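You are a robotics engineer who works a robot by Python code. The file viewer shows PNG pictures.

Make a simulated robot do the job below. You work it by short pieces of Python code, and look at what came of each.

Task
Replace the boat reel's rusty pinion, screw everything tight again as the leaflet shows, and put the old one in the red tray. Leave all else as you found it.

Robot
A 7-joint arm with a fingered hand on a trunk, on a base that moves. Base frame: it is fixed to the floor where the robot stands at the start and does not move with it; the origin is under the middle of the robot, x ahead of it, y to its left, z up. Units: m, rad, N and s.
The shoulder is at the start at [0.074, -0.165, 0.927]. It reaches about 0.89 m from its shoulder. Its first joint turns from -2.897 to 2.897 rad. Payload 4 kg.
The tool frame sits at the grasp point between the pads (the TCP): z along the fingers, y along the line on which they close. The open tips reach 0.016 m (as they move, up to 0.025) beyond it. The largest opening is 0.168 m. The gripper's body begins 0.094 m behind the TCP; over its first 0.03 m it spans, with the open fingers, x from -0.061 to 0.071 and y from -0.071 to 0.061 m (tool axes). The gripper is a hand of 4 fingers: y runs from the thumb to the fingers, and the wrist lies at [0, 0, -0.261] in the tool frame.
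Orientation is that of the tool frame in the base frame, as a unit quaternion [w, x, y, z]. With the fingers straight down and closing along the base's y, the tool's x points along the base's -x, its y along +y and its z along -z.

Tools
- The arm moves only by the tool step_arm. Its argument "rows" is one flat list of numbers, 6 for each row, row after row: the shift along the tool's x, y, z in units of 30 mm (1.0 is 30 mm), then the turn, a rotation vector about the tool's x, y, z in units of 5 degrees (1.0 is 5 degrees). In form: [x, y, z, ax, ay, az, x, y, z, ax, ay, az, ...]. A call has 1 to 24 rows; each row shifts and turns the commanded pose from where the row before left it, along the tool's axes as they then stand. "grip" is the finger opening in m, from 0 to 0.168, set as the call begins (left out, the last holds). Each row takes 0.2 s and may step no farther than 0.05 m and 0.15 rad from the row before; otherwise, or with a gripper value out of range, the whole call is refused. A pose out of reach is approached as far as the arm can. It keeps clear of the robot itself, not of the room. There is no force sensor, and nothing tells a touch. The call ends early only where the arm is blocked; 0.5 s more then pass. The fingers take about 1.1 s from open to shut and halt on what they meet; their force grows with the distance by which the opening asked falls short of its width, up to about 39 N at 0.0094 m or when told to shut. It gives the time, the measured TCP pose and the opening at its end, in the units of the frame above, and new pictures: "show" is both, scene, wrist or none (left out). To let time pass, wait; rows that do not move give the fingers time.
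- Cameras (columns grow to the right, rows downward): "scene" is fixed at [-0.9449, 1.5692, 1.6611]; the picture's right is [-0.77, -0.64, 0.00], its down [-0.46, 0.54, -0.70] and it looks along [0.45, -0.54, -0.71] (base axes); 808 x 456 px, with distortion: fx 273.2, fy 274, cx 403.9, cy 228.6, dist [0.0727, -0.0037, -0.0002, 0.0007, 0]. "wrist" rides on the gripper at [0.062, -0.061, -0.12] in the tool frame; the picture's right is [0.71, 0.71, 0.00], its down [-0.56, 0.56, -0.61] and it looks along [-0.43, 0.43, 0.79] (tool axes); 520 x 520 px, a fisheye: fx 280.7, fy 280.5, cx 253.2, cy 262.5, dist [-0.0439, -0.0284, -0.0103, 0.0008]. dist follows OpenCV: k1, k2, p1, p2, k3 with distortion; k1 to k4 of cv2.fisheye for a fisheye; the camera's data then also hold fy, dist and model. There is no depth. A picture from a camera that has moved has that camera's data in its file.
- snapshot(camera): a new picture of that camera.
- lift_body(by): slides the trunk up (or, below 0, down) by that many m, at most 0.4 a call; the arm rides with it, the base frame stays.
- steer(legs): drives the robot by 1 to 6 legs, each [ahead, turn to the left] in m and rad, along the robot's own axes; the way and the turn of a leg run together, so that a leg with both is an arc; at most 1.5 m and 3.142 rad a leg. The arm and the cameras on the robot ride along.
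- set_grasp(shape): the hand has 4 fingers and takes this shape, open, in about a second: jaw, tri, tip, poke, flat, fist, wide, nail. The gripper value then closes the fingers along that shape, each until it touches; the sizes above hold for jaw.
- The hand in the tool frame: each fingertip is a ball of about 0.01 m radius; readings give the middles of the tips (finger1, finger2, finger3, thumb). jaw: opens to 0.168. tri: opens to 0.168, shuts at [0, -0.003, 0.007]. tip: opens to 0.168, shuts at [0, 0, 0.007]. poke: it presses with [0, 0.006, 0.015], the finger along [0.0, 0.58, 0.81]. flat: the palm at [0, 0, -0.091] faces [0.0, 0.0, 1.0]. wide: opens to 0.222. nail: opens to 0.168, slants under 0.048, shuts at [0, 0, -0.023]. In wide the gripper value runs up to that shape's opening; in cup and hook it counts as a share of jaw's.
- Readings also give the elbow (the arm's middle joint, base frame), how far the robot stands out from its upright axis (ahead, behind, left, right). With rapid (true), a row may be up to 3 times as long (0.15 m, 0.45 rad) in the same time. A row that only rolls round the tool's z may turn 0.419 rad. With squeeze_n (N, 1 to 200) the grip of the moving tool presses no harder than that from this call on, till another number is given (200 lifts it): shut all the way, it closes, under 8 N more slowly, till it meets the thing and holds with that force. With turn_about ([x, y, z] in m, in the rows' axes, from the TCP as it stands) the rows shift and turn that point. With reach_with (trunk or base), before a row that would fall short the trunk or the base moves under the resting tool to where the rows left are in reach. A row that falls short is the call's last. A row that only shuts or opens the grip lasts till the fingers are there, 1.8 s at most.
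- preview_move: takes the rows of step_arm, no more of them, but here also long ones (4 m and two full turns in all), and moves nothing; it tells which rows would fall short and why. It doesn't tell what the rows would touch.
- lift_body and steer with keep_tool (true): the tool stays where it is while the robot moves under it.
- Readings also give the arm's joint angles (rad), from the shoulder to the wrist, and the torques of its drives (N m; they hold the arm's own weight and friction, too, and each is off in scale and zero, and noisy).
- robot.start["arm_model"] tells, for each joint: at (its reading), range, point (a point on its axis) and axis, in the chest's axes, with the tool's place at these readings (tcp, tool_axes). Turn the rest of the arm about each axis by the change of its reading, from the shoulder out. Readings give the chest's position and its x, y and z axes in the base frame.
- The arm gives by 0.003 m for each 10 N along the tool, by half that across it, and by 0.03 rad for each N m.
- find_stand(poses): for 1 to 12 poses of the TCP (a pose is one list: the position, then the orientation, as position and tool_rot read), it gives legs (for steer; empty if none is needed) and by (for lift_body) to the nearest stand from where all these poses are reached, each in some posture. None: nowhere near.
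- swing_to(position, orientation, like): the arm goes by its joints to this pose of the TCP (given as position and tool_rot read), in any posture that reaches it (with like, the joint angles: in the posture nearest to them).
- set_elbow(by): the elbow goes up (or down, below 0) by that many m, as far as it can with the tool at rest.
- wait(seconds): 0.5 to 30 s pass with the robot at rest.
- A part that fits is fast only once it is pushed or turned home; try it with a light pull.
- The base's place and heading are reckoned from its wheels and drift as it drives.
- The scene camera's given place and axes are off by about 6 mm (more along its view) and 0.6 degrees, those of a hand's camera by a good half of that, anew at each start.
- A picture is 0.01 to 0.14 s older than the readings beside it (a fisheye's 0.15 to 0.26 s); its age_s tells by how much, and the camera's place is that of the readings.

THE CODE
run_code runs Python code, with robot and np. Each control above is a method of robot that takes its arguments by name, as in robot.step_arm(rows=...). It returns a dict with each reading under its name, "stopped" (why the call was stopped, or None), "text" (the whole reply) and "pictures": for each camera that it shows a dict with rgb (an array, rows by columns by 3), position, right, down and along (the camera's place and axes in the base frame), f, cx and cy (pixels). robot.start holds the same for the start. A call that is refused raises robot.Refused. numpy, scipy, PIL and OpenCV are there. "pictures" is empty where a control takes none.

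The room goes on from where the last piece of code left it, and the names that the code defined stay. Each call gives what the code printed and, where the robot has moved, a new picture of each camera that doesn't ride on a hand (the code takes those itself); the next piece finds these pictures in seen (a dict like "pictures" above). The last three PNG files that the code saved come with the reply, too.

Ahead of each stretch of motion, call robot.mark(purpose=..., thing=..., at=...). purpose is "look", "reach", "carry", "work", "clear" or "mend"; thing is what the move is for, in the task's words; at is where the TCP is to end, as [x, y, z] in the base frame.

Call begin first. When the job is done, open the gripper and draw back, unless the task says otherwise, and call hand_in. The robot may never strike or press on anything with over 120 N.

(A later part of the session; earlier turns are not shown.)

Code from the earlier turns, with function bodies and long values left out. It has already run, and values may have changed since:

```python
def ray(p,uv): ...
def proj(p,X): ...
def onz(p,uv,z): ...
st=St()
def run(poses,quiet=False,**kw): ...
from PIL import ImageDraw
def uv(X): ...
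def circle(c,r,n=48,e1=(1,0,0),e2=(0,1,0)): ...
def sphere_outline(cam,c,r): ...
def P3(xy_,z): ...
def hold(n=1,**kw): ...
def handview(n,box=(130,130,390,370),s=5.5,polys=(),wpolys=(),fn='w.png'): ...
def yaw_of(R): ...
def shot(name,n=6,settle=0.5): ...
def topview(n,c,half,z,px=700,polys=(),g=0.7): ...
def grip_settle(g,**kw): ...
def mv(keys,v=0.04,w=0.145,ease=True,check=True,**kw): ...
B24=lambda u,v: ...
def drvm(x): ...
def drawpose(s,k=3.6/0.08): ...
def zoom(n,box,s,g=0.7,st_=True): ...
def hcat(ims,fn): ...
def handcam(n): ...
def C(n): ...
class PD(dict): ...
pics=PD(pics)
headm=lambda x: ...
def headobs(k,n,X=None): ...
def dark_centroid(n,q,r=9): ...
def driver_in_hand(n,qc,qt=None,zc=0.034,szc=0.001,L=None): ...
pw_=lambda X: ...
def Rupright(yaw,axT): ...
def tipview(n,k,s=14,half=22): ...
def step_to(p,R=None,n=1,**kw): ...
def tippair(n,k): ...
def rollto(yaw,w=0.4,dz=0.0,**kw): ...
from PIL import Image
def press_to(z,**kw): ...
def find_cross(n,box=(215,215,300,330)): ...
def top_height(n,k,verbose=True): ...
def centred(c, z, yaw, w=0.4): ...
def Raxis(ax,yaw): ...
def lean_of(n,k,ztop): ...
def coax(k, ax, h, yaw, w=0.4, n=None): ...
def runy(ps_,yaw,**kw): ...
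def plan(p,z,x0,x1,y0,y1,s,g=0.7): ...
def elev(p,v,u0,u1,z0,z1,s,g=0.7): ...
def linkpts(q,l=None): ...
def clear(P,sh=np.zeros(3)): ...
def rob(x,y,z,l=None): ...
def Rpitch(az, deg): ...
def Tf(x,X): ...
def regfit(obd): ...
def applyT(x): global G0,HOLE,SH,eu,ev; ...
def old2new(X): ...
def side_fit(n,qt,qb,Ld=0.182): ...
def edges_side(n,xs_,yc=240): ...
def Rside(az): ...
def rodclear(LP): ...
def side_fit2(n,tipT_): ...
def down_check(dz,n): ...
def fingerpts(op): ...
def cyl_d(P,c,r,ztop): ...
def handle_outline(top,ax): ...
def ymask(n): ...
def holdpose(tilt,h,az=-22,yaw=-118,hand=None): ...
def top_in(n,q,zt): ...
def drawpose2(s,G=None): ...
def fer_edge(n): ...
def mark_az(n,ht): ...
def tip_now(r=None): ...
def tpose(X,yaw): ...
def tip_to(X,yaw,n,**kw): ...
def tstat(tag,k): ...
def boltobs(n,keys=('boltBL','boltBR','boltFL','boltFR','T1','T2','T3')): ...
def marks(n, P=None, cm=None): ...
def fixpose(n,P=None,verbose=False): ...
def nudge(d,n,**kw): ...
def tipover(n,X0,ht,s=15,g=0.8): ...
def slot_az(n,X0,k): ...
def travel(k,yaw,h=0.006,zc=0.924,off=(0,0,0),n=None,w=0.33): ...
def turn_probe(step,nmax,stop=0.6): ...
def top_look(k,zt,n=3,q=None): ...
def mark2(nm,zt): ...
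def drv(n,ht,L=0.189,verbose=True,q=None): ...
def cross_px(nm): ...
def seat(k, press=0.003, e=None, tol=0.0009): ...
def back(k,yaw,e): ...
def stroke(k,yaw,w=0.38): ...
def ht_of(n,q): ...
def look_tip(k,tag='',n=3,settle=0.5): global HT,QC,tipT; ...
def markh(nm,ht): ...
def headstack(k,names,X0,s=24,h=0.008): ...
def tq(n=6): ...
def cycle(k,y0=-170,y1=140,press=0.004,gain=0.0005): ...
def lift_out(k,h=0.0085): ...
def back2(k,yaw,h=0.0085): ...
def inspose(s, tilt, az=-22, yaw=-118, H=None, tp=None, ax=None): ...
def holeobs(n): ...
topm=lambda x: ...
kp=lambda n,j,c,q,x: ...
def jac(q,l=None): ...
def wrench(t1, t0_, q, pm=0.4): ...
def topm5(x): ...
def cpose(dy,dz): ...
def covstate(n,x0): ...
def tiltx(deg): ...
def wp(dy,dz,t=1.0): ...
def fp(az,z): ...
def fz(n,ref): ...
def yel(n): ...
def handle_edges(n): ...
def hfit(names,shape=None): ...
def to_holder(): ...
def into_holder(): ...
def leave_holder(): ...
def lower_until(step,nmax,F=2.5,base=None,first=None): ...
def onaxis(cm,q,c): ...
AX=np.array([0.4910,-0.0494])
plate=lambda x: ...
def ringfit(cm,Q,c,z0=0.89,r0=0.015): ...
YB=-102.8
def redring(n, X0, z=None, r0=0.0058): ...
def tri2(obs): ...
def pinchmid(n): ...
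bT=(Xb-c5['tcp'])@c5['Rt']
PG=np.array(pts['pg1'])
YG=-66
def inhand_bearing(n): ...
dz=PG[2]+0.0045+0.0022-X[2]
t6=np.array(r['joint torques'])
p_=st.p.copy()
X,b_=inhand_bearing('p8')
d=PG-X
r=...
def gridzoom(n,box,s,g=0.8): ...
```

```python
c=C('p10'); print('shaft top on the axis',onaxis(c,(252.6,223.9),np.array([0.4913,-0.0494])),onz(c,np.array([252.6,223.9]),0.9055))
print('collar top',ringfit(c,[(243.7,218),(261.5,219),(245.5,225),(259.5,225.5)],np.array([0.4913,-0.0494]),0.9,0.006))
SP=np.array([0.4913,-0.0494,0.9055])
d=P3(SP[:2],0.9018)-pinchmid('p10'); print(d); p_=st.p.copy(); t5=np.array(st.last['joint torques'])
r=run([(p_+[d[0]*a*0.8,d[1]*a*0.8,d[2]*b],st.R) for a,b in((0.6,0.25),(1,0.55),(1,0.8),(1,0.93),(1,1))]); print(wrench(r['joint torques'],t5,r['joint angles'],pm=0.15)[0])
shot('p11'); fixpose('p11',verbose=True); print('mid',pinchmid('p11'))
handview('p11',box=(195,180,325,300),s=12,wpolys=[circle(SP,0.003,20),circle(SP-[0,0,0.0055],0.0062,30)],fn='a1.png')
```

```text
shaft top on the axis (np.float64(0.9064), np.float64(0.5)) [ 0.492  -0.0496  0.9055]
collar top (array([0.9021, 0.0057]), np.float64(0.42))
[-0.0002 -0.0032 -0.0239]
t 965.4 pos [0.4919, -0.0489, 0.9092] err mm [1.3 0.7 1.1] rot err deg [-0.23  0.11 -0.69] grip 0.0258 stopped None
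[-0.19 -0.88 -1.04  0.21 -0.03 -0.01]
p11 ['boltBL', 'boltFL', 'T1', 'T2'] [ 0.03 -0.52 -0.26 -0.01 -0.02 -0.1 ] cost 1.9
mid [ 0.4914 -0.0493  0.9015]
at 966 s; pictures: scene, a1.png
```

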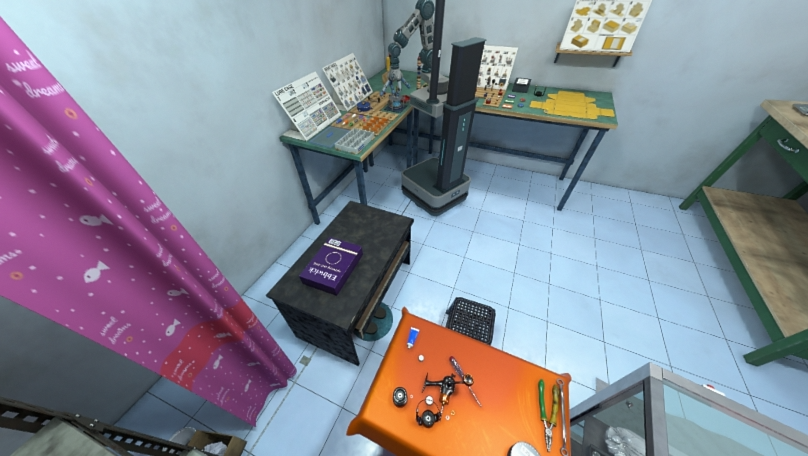

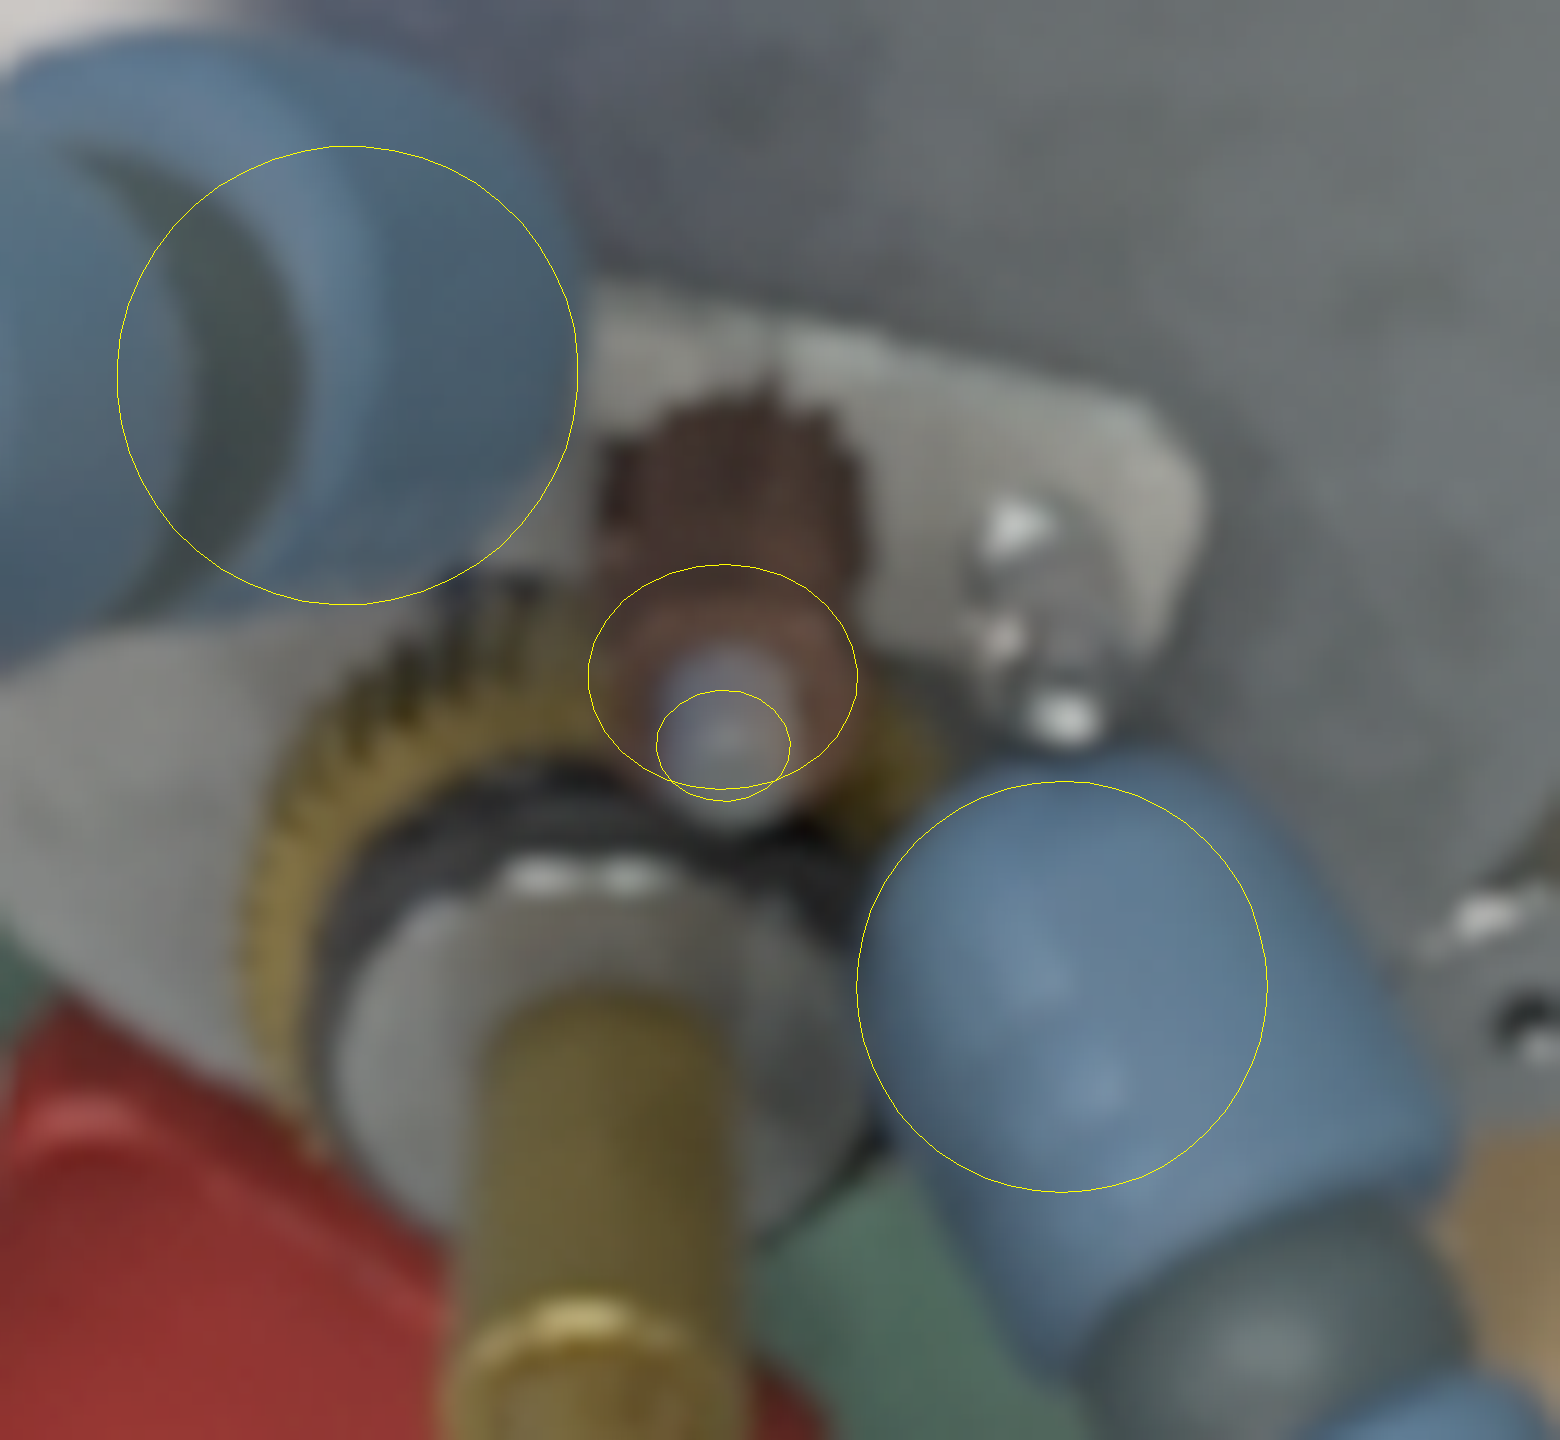

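```python
r=grip_settle(0.0,squeeze_n=5); print(r['grip_width'],r['fingertips'],wrench(r['joint torques'],t5,r['joint angles'],pm=0.15)[0])
shot('p12',n=3,settle=0); fixpose('p12',verbose=True); print('mid',pinchmid('p12')); PGRIP=(st.p.copy(),st.R.copy(),C('p12')['tcp'].copy())
robot.mark(purpose='carry',thing='rusty pinion',at=[0.517,-0.21,0.835])
p_=st.p.copy(); r=run([(p_+[0,0,z],st.R) for z in(0.0015,0.004,0.007,0.011)]); print(r['grip_width'],wrench(r['joint torques'],t5,r['joint angles'],pm=0.15)[0])
shot('p13',n=3); fixpose('p13',verbose=True); print('mid',pinchmid('p13'))
hcat([gridzoom(n,(215,185,305,275),10.8) for n in('p12','p13')],'a1.png')
```

```text
0.0077 [[0.11, -0.0005, -0.0024], [-0.0004, 0.0119, 0.0064], [-0.1114, -0.0004, -0.0024], [0.0006, -0.011, 0.0064]] [  1.32   2.5  -17.79  -0.07   0.07   0.09]
p12 ['boltBL', 'boltFL', 'T1'] [-0.17 -0.37  0.16 -0.01 -0.01  0.02] cost 0.2
mid [ 0.492  -0.049   0.9019]
t 972.5 pos [0.4914, -0.0475, 0.9184] err mm [ 0.8  2.1 -0.7] rot err deg [-0.41 -0.04 -0.69] grip 0.0057 stopped None
0.0057 [-0.13 -0.44  1.15  0.09  0.01 -0.02]
p13 ['boltBL', 'boltFL', 'T1', 'T2'] [ 0.77 -1.34 -0.17 -0.    0.01 -0.02] cost 0.6
mid [ 0.4924 -0.0494  0.9132]
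at 973 s; pictures: scene, a1.png
```

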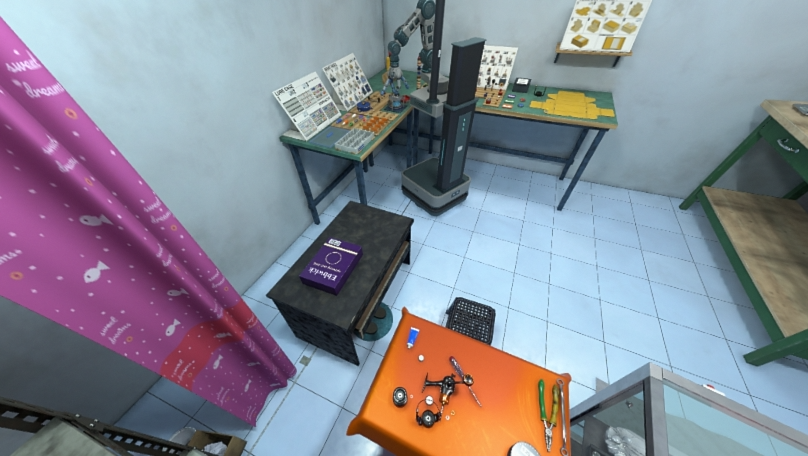

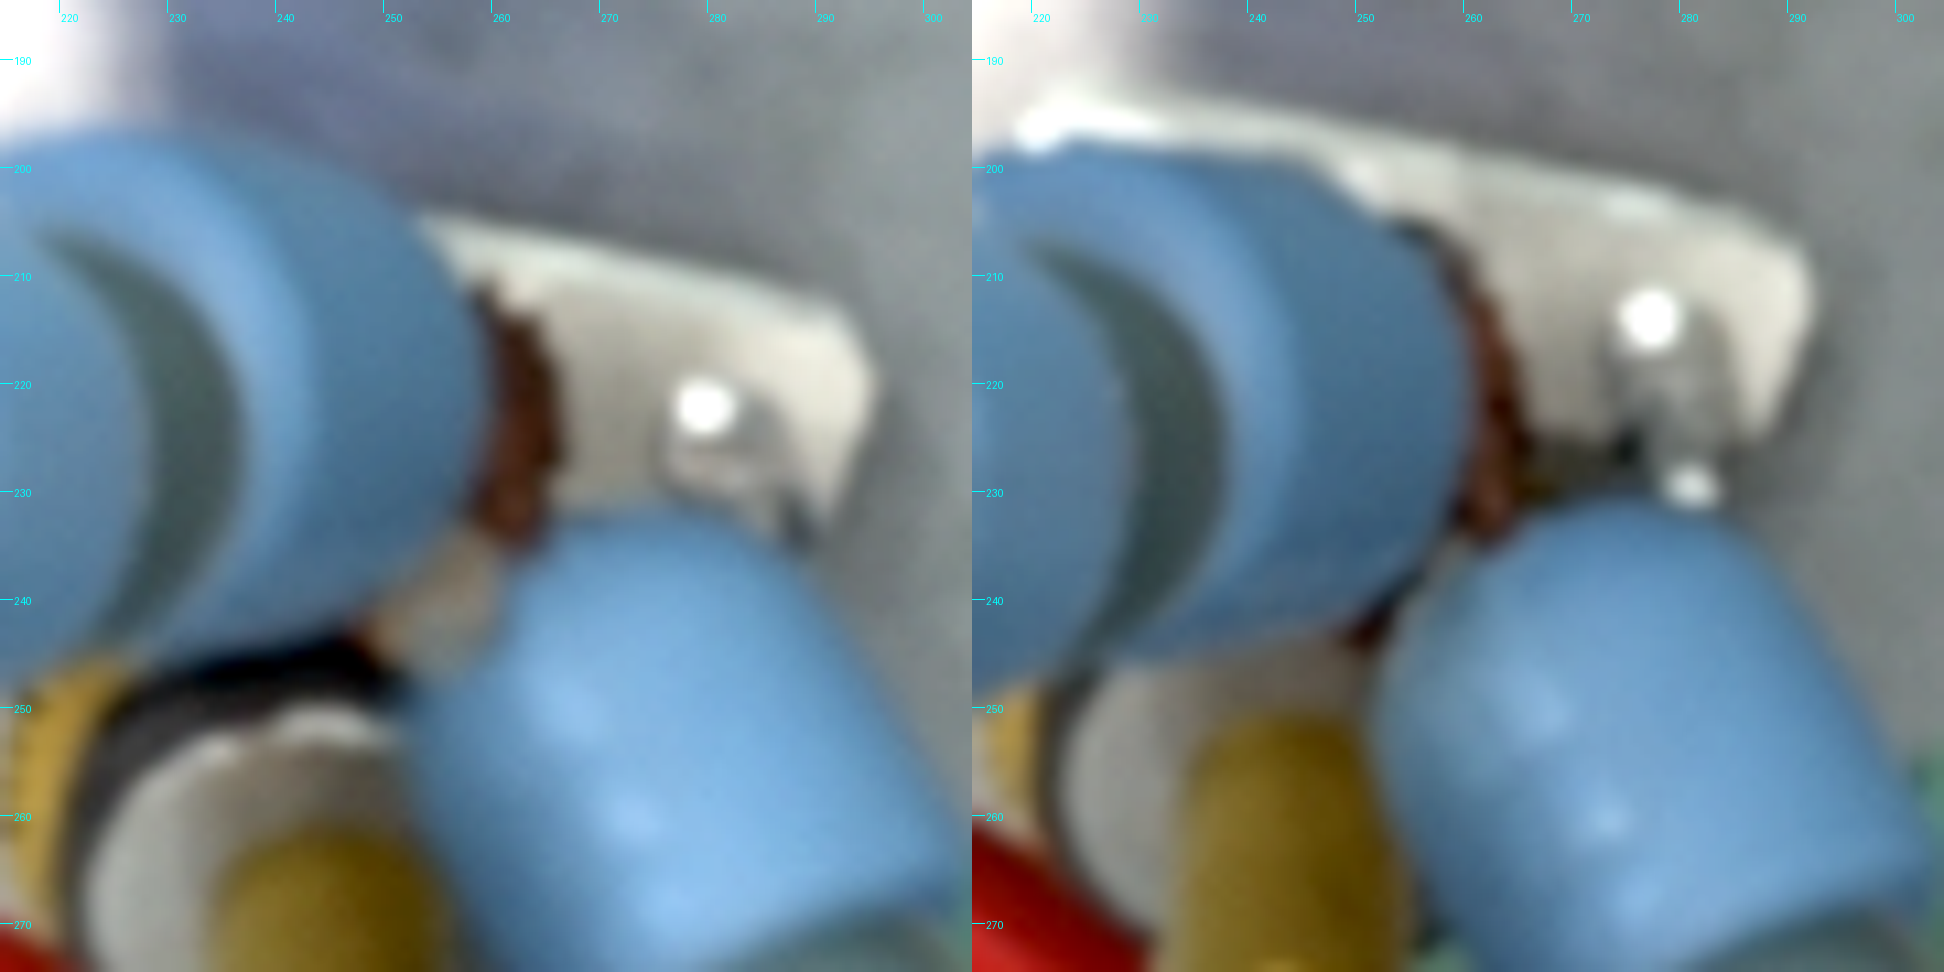

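```python
c=C('p6'); K=np.array([onz(c,np.array(q)/1.923-0.25,0.82) for q in[(287,40),(348,246),(132,338),(86,162)]]); TR=K.mean(0); print(np.round(K,3),TR)
p_=st.p.copy(); r=run([(p_+[0,0,z],st.R) for z in(0.003,0.008,0.014,0.021)]); print(r['grip_width'])
shot('p14',n=3); gridzoom('p14',(205,165,305,275),10).save('a1.png')
```

```text
[[ 0.498 -0.153  0.82 ]
 [ 0.579 -0.165  0.82 ]
 [ 0.564 -0.255  0.82 ]
 [ 0.478 -0.242  0.82 ]] [ 0.5299 -0.2037  0.82  ]
t 974.2 pos [0.4907, -0.0476, 0.9383] err mm [ 0.1  2.  -1.8] rot err deg [-0.25 -0.05 -0.69] grip 0.0057 stopped None
0.0057
at 975 s; pictures: scene, a1.png
```

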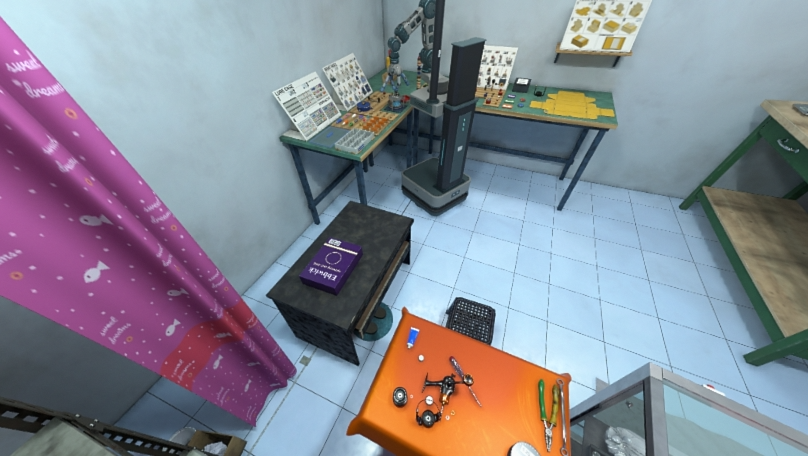

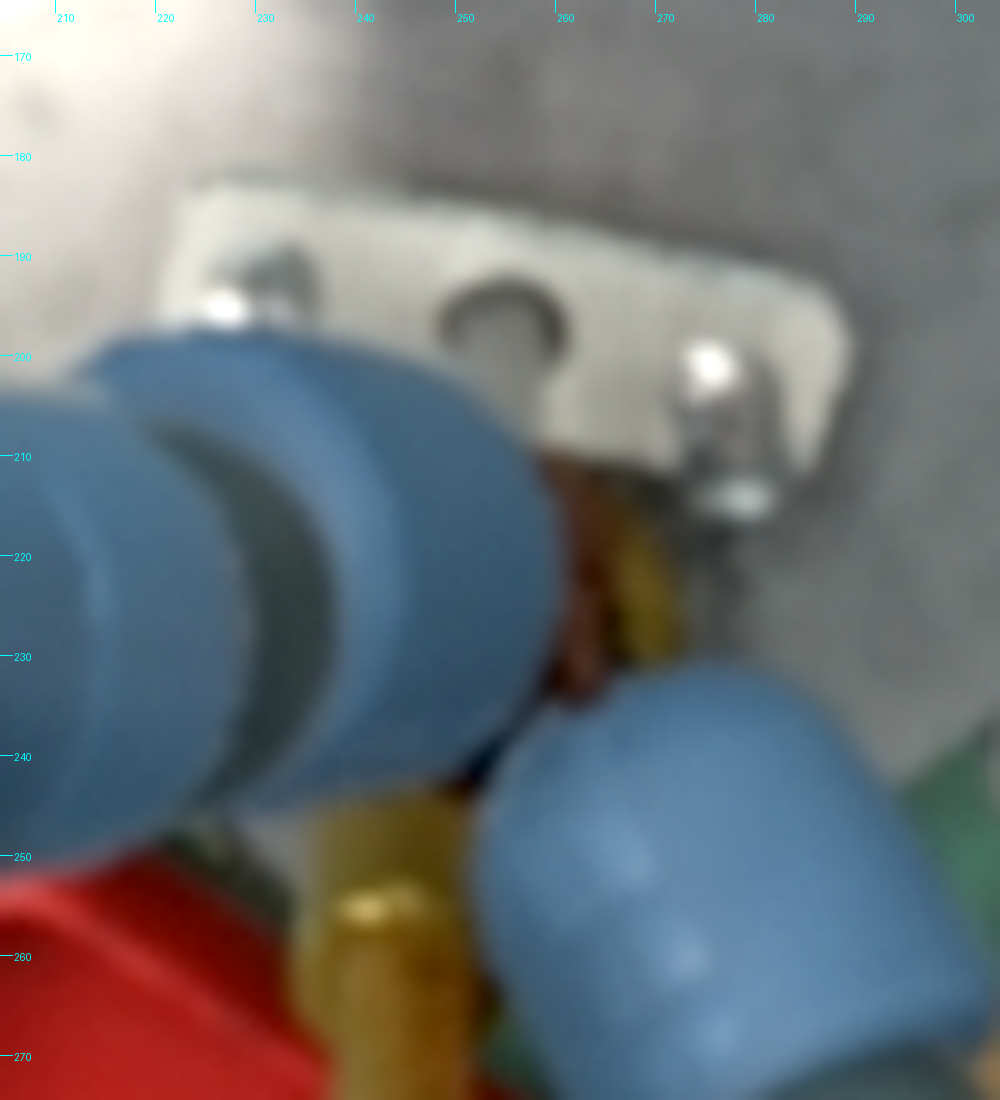

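```python
YR=-34
robot.mark(purpose='carry',thing='rusty pinion',at=[0.531,-0.205,0.833])
r=mv([((0.498,-0.045,0.958),YB),((0.535,-0.06,0.964),-96),((0.545,-0.13,0.962),-66),((0.533,-0.2,0.935),YR-4),((0.531,-0.205,0.89),YR),((0.531,-0.205,0.845),YR,0.022)],v=0.03); print(r['grip_width'],r['joint angles'])
t6=np.array(r['joint torques'])
shot('p15',n=3); Image.fromarray(pics['p15']['rgb'].astype(np.uint8)).resize((1100,1100),Image.LANCZOS).save('a1.png')
```

```text
t 978.0 pos [0.5283, -0.207, 0.8463] err mm [-2.7 -2.   1.3] rot err deg [-0.44  0.13 -0.3 ] grip 0.0 stopped None
0.0 [0.658, -1.445, 0.166, 2.538, 0.003, 0.443, -0.368]
at 979 s; pictures: scene, a1.png
```

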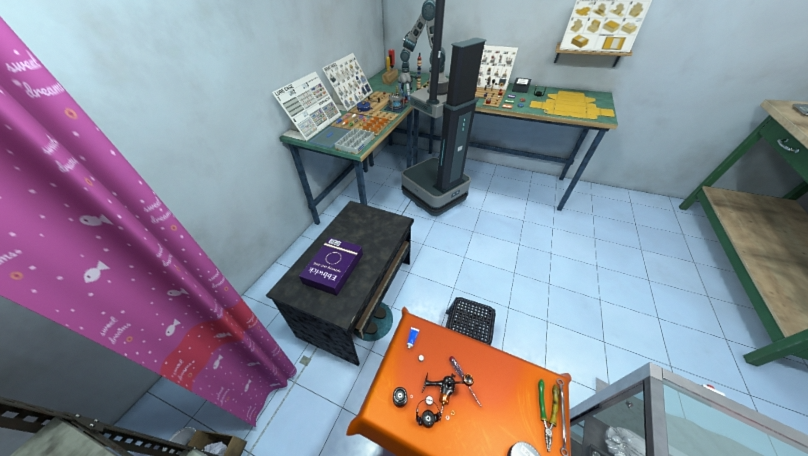

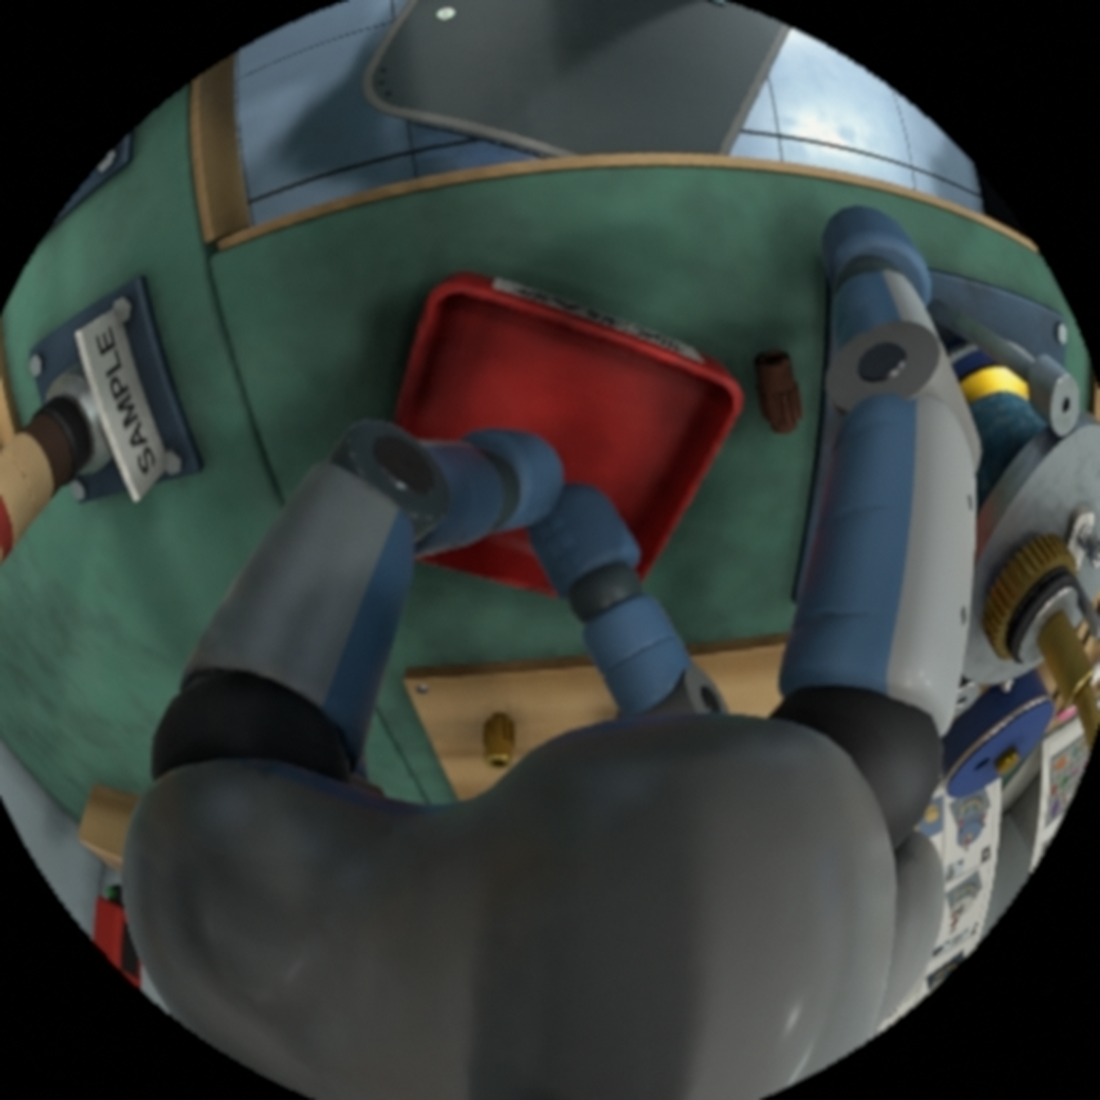

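```python
print(fixpose('p15',verbose=True)); c=C('p15')
for z in(0.800,0.807): print(z,[np.round(onz(c,np.array(q)/2.1154-0.26,z),4) for q in[(772,356),(785,428)]])
A_,B_=[onz(c,np.array(q)/2.1154-0.26,0.807) for q in[(772,356),(785,428)]]; OP=(A_+B_)/2; print(uv(A_),uv(B_),np.degrees(np.arctan2(*(B_-A_)[1::-1])))
K=np.array([onz(c,np.array(q)/2.1154-0.26,0.82) for q in[(440,272),(748,385),(640,600)]]); print(np.round(K,3))
topview('p15',OP[:2],0.13,0.807,px=1100,polys=[circle(P3(OP[:2],0.807),0.02,30),circle(P3(AX,0.807),0.052,60)]).save('a1.png')
gridzoom('p15',(335,150,405,220),14).save('a2.png')
```

```text
p15 [] [0. 0. 0. 0. 0. 0.] cost 0.0
0
0.8 [array([ 0.4845, -0.1422,  0.8   ]), array([ 0.5073, -0.1285,  0.8   ])]
0.807 [array([ 0.4829, -0.1456,  0.807 ]), array([ 0.5047, -0.1324,  0.807 ])]
[ 0.4183 -0.2819  0.807 ] [ 0.443  -0.2757  0.807 ] 31.073126578871747
[[ 0.476 -0.242  0.82 ]
 [ 0.49  -0.156  0.82 ]
 [ 0.572 -0.164  0.82 ]]
at 979 s; pictures: a1.png, a2.png
```

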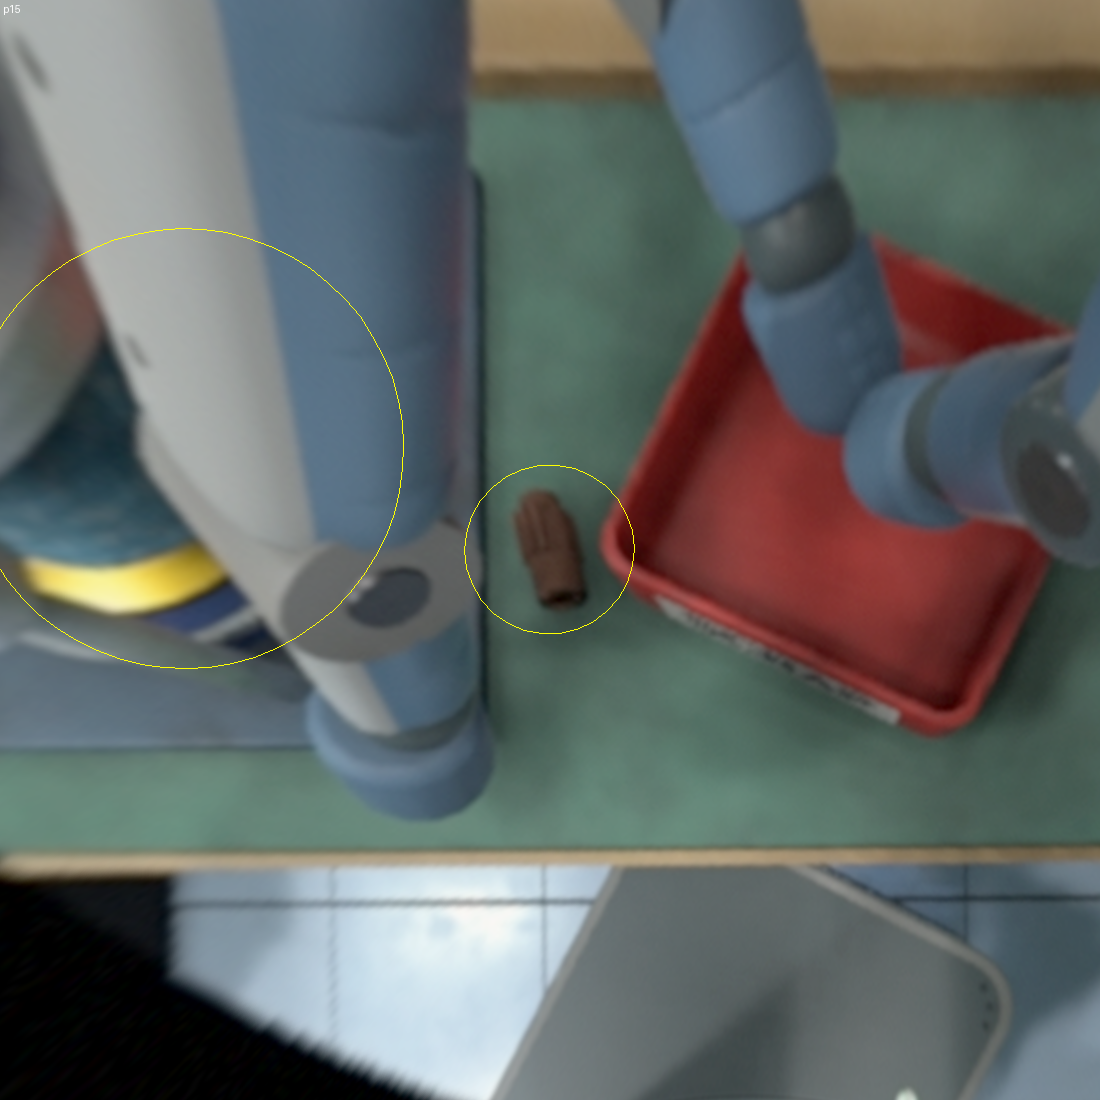

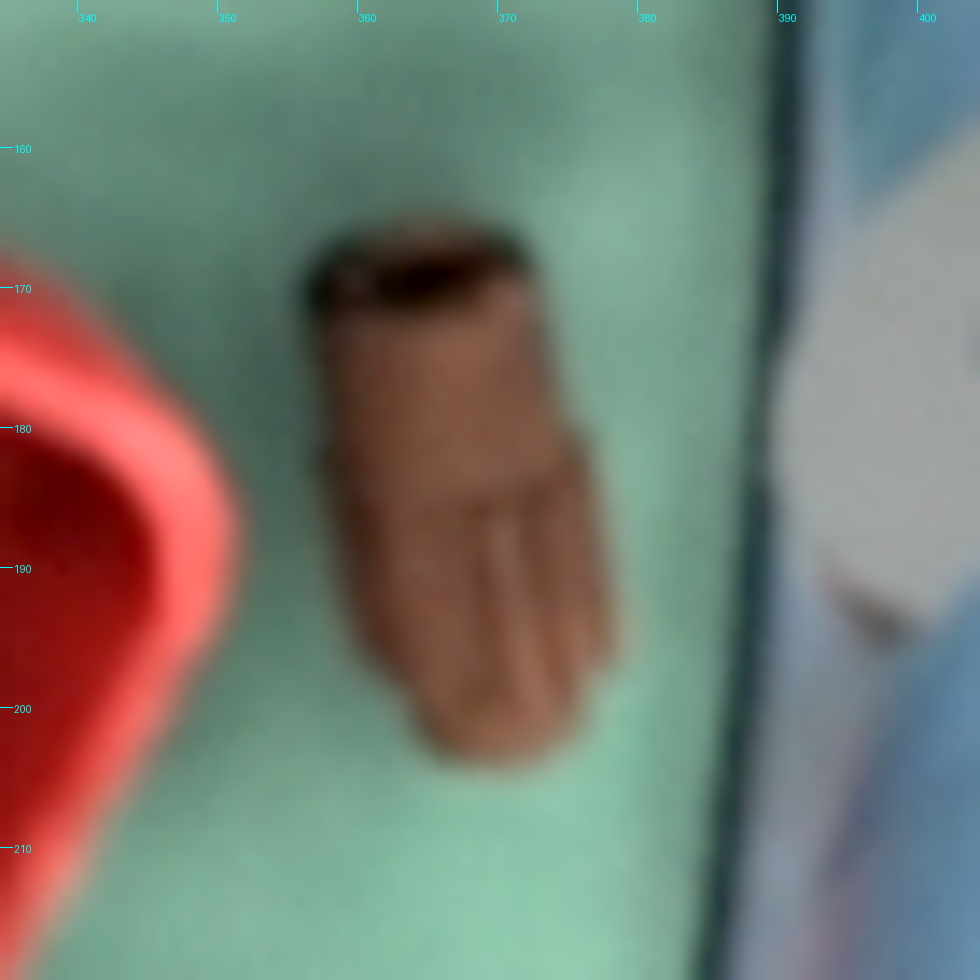

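```python
def onplane(n,q,ax,val):
    c=C(n); d=np.ravel(ray(c,np.array(q,float)))@c['Rt']; o=(c['position']-c['tcp'])@c['Rt']; return o+d*(val-o[ax])/d[ax]
# hub of finger1 (right in the picture), and outline points
for n,q,sc,o_ in [('k84',(899,487),2.5,(0,0)),('v1',(1052,425),2.5,(0,0)),('v17',(1027,432),2.5,(0,0)),('u6',(812,372),3,(110,60)),('u4',(842,358),3,(110,60))]:
    q=np.array(q)/sc+o_-0.3; print(n,pics[n]['last']['fingertips'][0],[np.round(onplane(n,q,1,w),4)[[0,2]] for w in(-0.010,-0.013)])
im=Image.fromarray(pics['u6']['rgb'].astype(np.uint8)).resize((1560,1560),Image.LANCZOS); d=ImageDraw.Draw(im); c=C('u6')
def drawcaps(d,c,caps,s=3,col='yellow',off=(0,0)):
    for a,b,r_ in caps:
        for u in np.linspace(0,1,5):
            P=sphere_outline(c,c['tcp']+c['Rt']@(a+(b-a)*u),r_); d.line([tuple(x) for x in (proj(c,P)+.5-off)*s-.5],fill=col)
f_=np.array(pics['u6']['last']['fingertips']); caps=[]
for t in f_:
    rad=np.r_[t[:2]/np.linalg.norm(t[:2]),0]; kn=rad*0.061+[0,0,-0.04]; caps+=[(t,kn,0.0115),(kn,rad*0.04+[0,0,-0.105],0.013)]
drawcaps(d,c,caps); im.save('a1.png')
```

```text
k84 [0.0198, -0.0004, 0.0037] [array([ 0.0581, -0.0403]), array([ 0.0581, -0.0451])]
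v1 [0.072, 0.0001, 0.0063] [array([ 0.0795, -0.0509]), array([ 0.0782, -0.0552])]
v17 [0.0581, 0.0001, 0.0064] [array([ 0.0764, -0.0487]), array([ 0.0753, -0.0531])]
u6 [0.0357, -0.0007, 0.0068] [array([ 0.0661, -0.043 ]), array([ 0.0657, -0.0478])]
u4 [0.0419, -0.0001, 0.0072] [array([ 0.0698, -0.0445]), array([ 0.0691, -0.0492])]
at 979 s; pictures: a1.png
```

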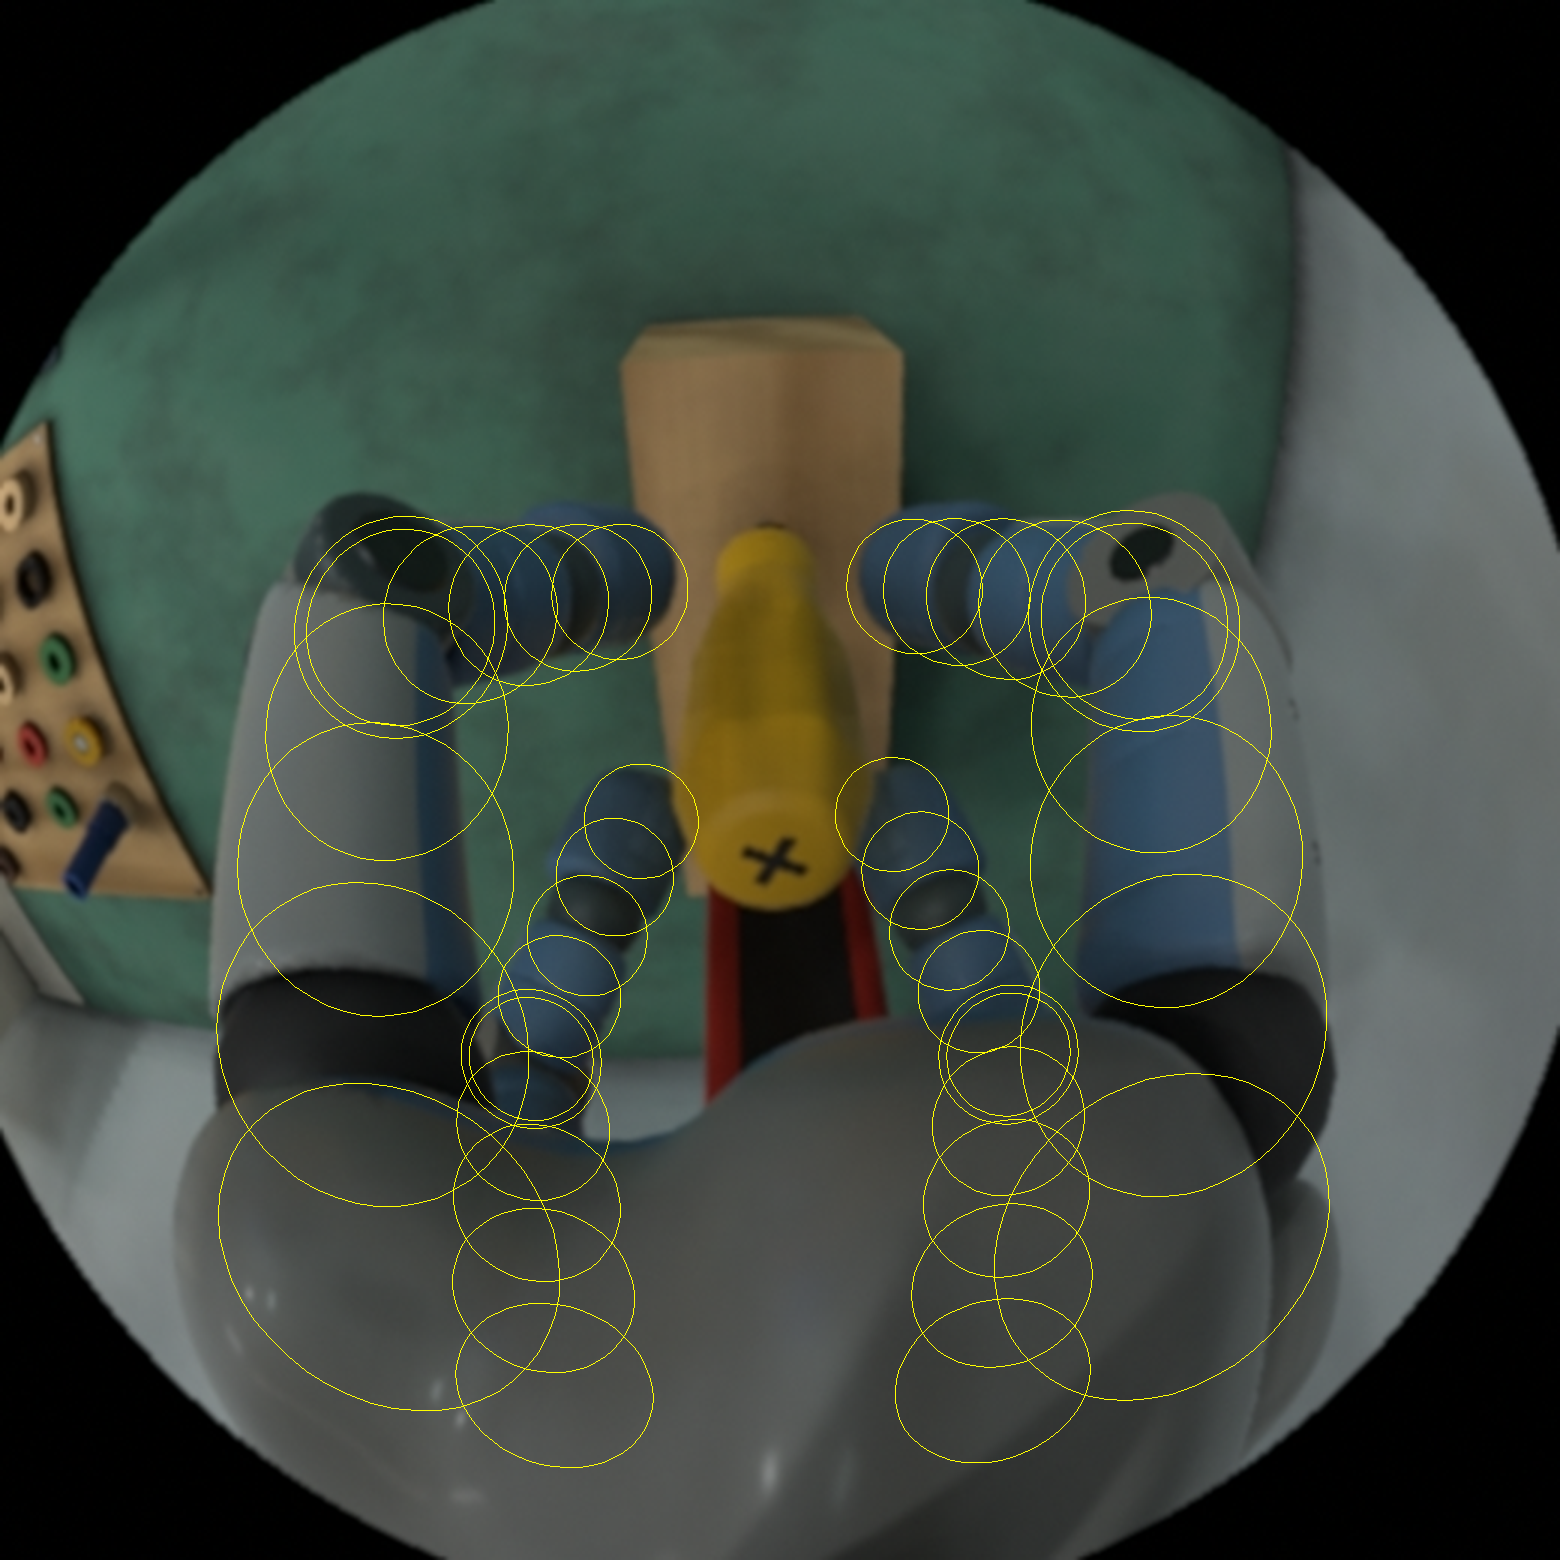

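```python
print(st.p,st.yaw,{k:v for k,v in st.last.items() if k not in('pictures','text')})
print(list(pics.keys())[-20:])
Image.fromarray(pics['p15']['rgb'].astype(np.uint8)).resize((1300,1300),Image.BICUBIC).save('a.png')
topview('p15',(0.50,-0.13),0.11,0.805,px=1100).save('b.png')
```

```text
[ 0.531 -0.205  0.845] -34 {'stopped': None, 'clock': 978.5, 'position': [0.5284, -0.2072, 0.846], 'tool_rot': [0.0, 0.295, 0.956, -0.003], 'grip_width': 0.0, 'shape': 'tip', 'fingertips': [[0.103, 0.0006, 0.0017], [0.0002, 0.008, 0.0059], [-0.1013, 0.0, 0.003], [-0.0005, -0.0064, 0.0062]], 'joint angles': [0.66, -1.447, 0.168, 2.538, 0.003, 0.443, -0.368], 'joint torques': [0.21, 0.22, -11.66, -3.74, -0.05, 0.05, 0.01], 'elbow': [0.4047, -0.2933, 1.3485], 'trunk travel left (down, up)': [-0.583, 0.007], 'robot x, y, heading': [0.1679, -0.2014, -0.18], 'stands out': [0.465, 0.26, 0.267, 0.267], 'chest position': [0.1688, -0.203, 1.098], 'chest axes': [[0.9833, -0.1818, 0.0], [0.1818, 0.9833, 0.0], [0.0001, 0.0, 1.0]]}
['v16', 'v17', 'v18', 'v19', 'v20', 'p1', 'p2', 'p3', 'p4', 'p5', 'p6', 'p7', 'p8', 'p9', 'p10', 'p11', 'p12', 'p13', 'p14', 'p15']
at 979 s; pictures: a.png, b.png
```

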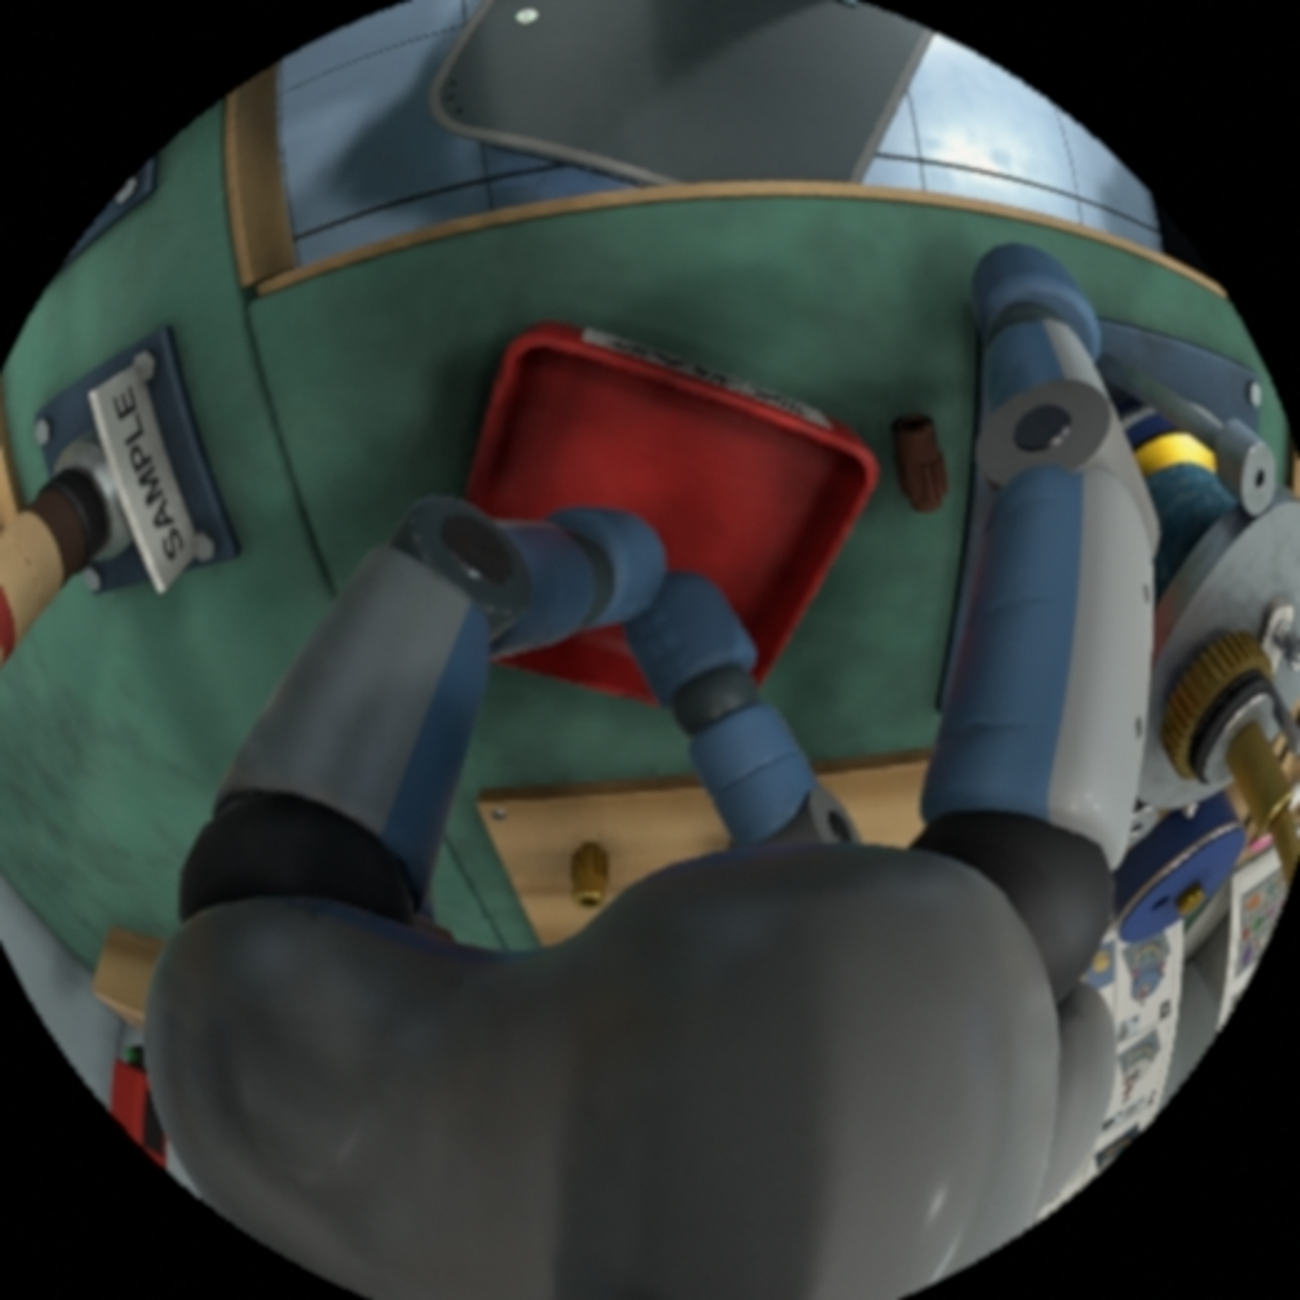

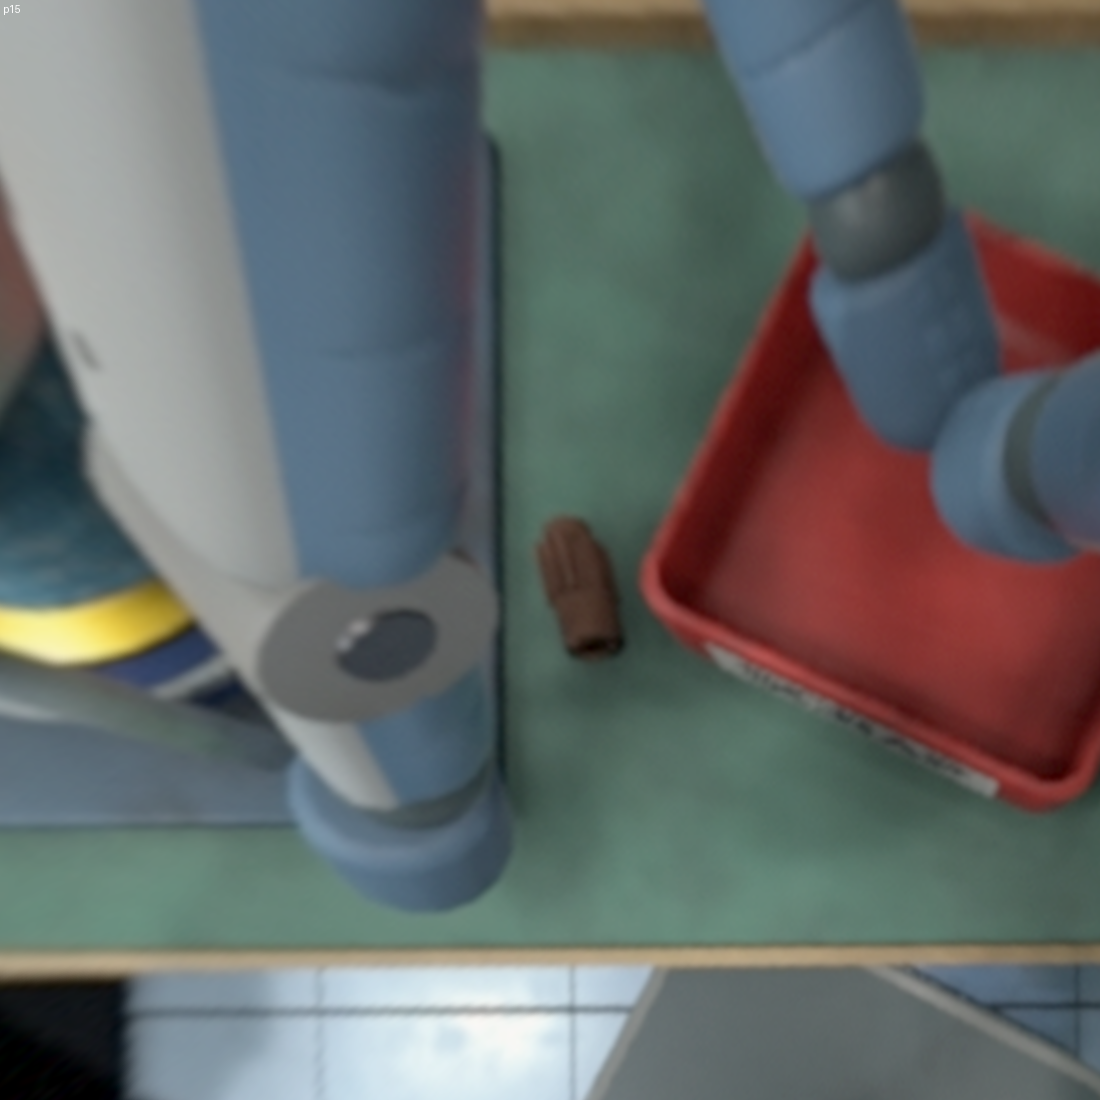

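```python
for n in ['p%d'%i for i in range(1,16)]:
    c=C(n); print(n,np.round(c['tcp'],4),round(yaw_of(c['Rt']),1),np.round(c['position'],3),pics[n]['last']['shape'],pics[n]['last']['grip_width'])
ims=[zoom(n,(0,0,520,520),1.9,g=0.7) for n in ['p14','p13']]
hcat(ims,'a.png')
ims=[zoom(n,(0,0,520,520),1.9,g=0.7) for n in ['p9','p6']]
hcat(ims,'b.png')
```

```text
p1 [ 0.4894 -0.048   0.9771] -73.4 [ 0.415 -0.009  1.098] tip 0.0503
p2 [ 0.4911 -0.0499  0.9328] -103.1 [0.445 0.021 1.054] tip 0.0282
p3 [ 0.4903 -0.0493  0.9101] -103.0 [0.445 0.022 1.031] tip 0.0282
p4 [ 0.4915 -0.0491  0.91  ] -103.3 [0.446 0.022 1.031] tip 0.011
p5 [ 0.4908 -0.0477  0.9321] -103.3 [0.446 0.023 1.053] tip 0.0097
p6 [ 0.6474 -0.1471  0.8541] -66.5 [ 0.569 -0.116  0.975] tip 0.0087
p7 [ 0.6472 -0.1427  0.8309] -66.5 [ 0.569 -0.112  0.952] tip 0.0087
p8 [ 0.648  -0.1443  0.826 ] -66.5 [ 0.57  -0.114  0.947] tip 0.0087
p9 [ 0.6474 -0.1423  0.8698] -66.5 [ 0.569 -0.112  0.991] tip 0.0258
p10 [ 0.4915 -0.0457  0.9329] -103.5 [0.447 0.025 1.054] tip 0.0258
p11 [ 0.4914 -0.0488  0.9087] -103.5 [0.447 0.022 1.03 ] tip 0.0258
p12 [ 0.4915 -0.049   0.9083] -103.6 [0.447 0.022 1.029] tip 0.0077
p13 [ 0.4921 -0.0488  0.9187] -103.5 [0.447 0.022 1.04 ] tip 0.0057
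p14 [ 0.4912 -0.0481  0.9384] -103.5 [0.446 0.023 1.059] tip 0.0057
p15 [ 0.5279 -0.2071  0.8463] -34.3 [ 0.446 -0.223  0.968] tip 0.0
at 979 s; pictures: a.png, b.png
```

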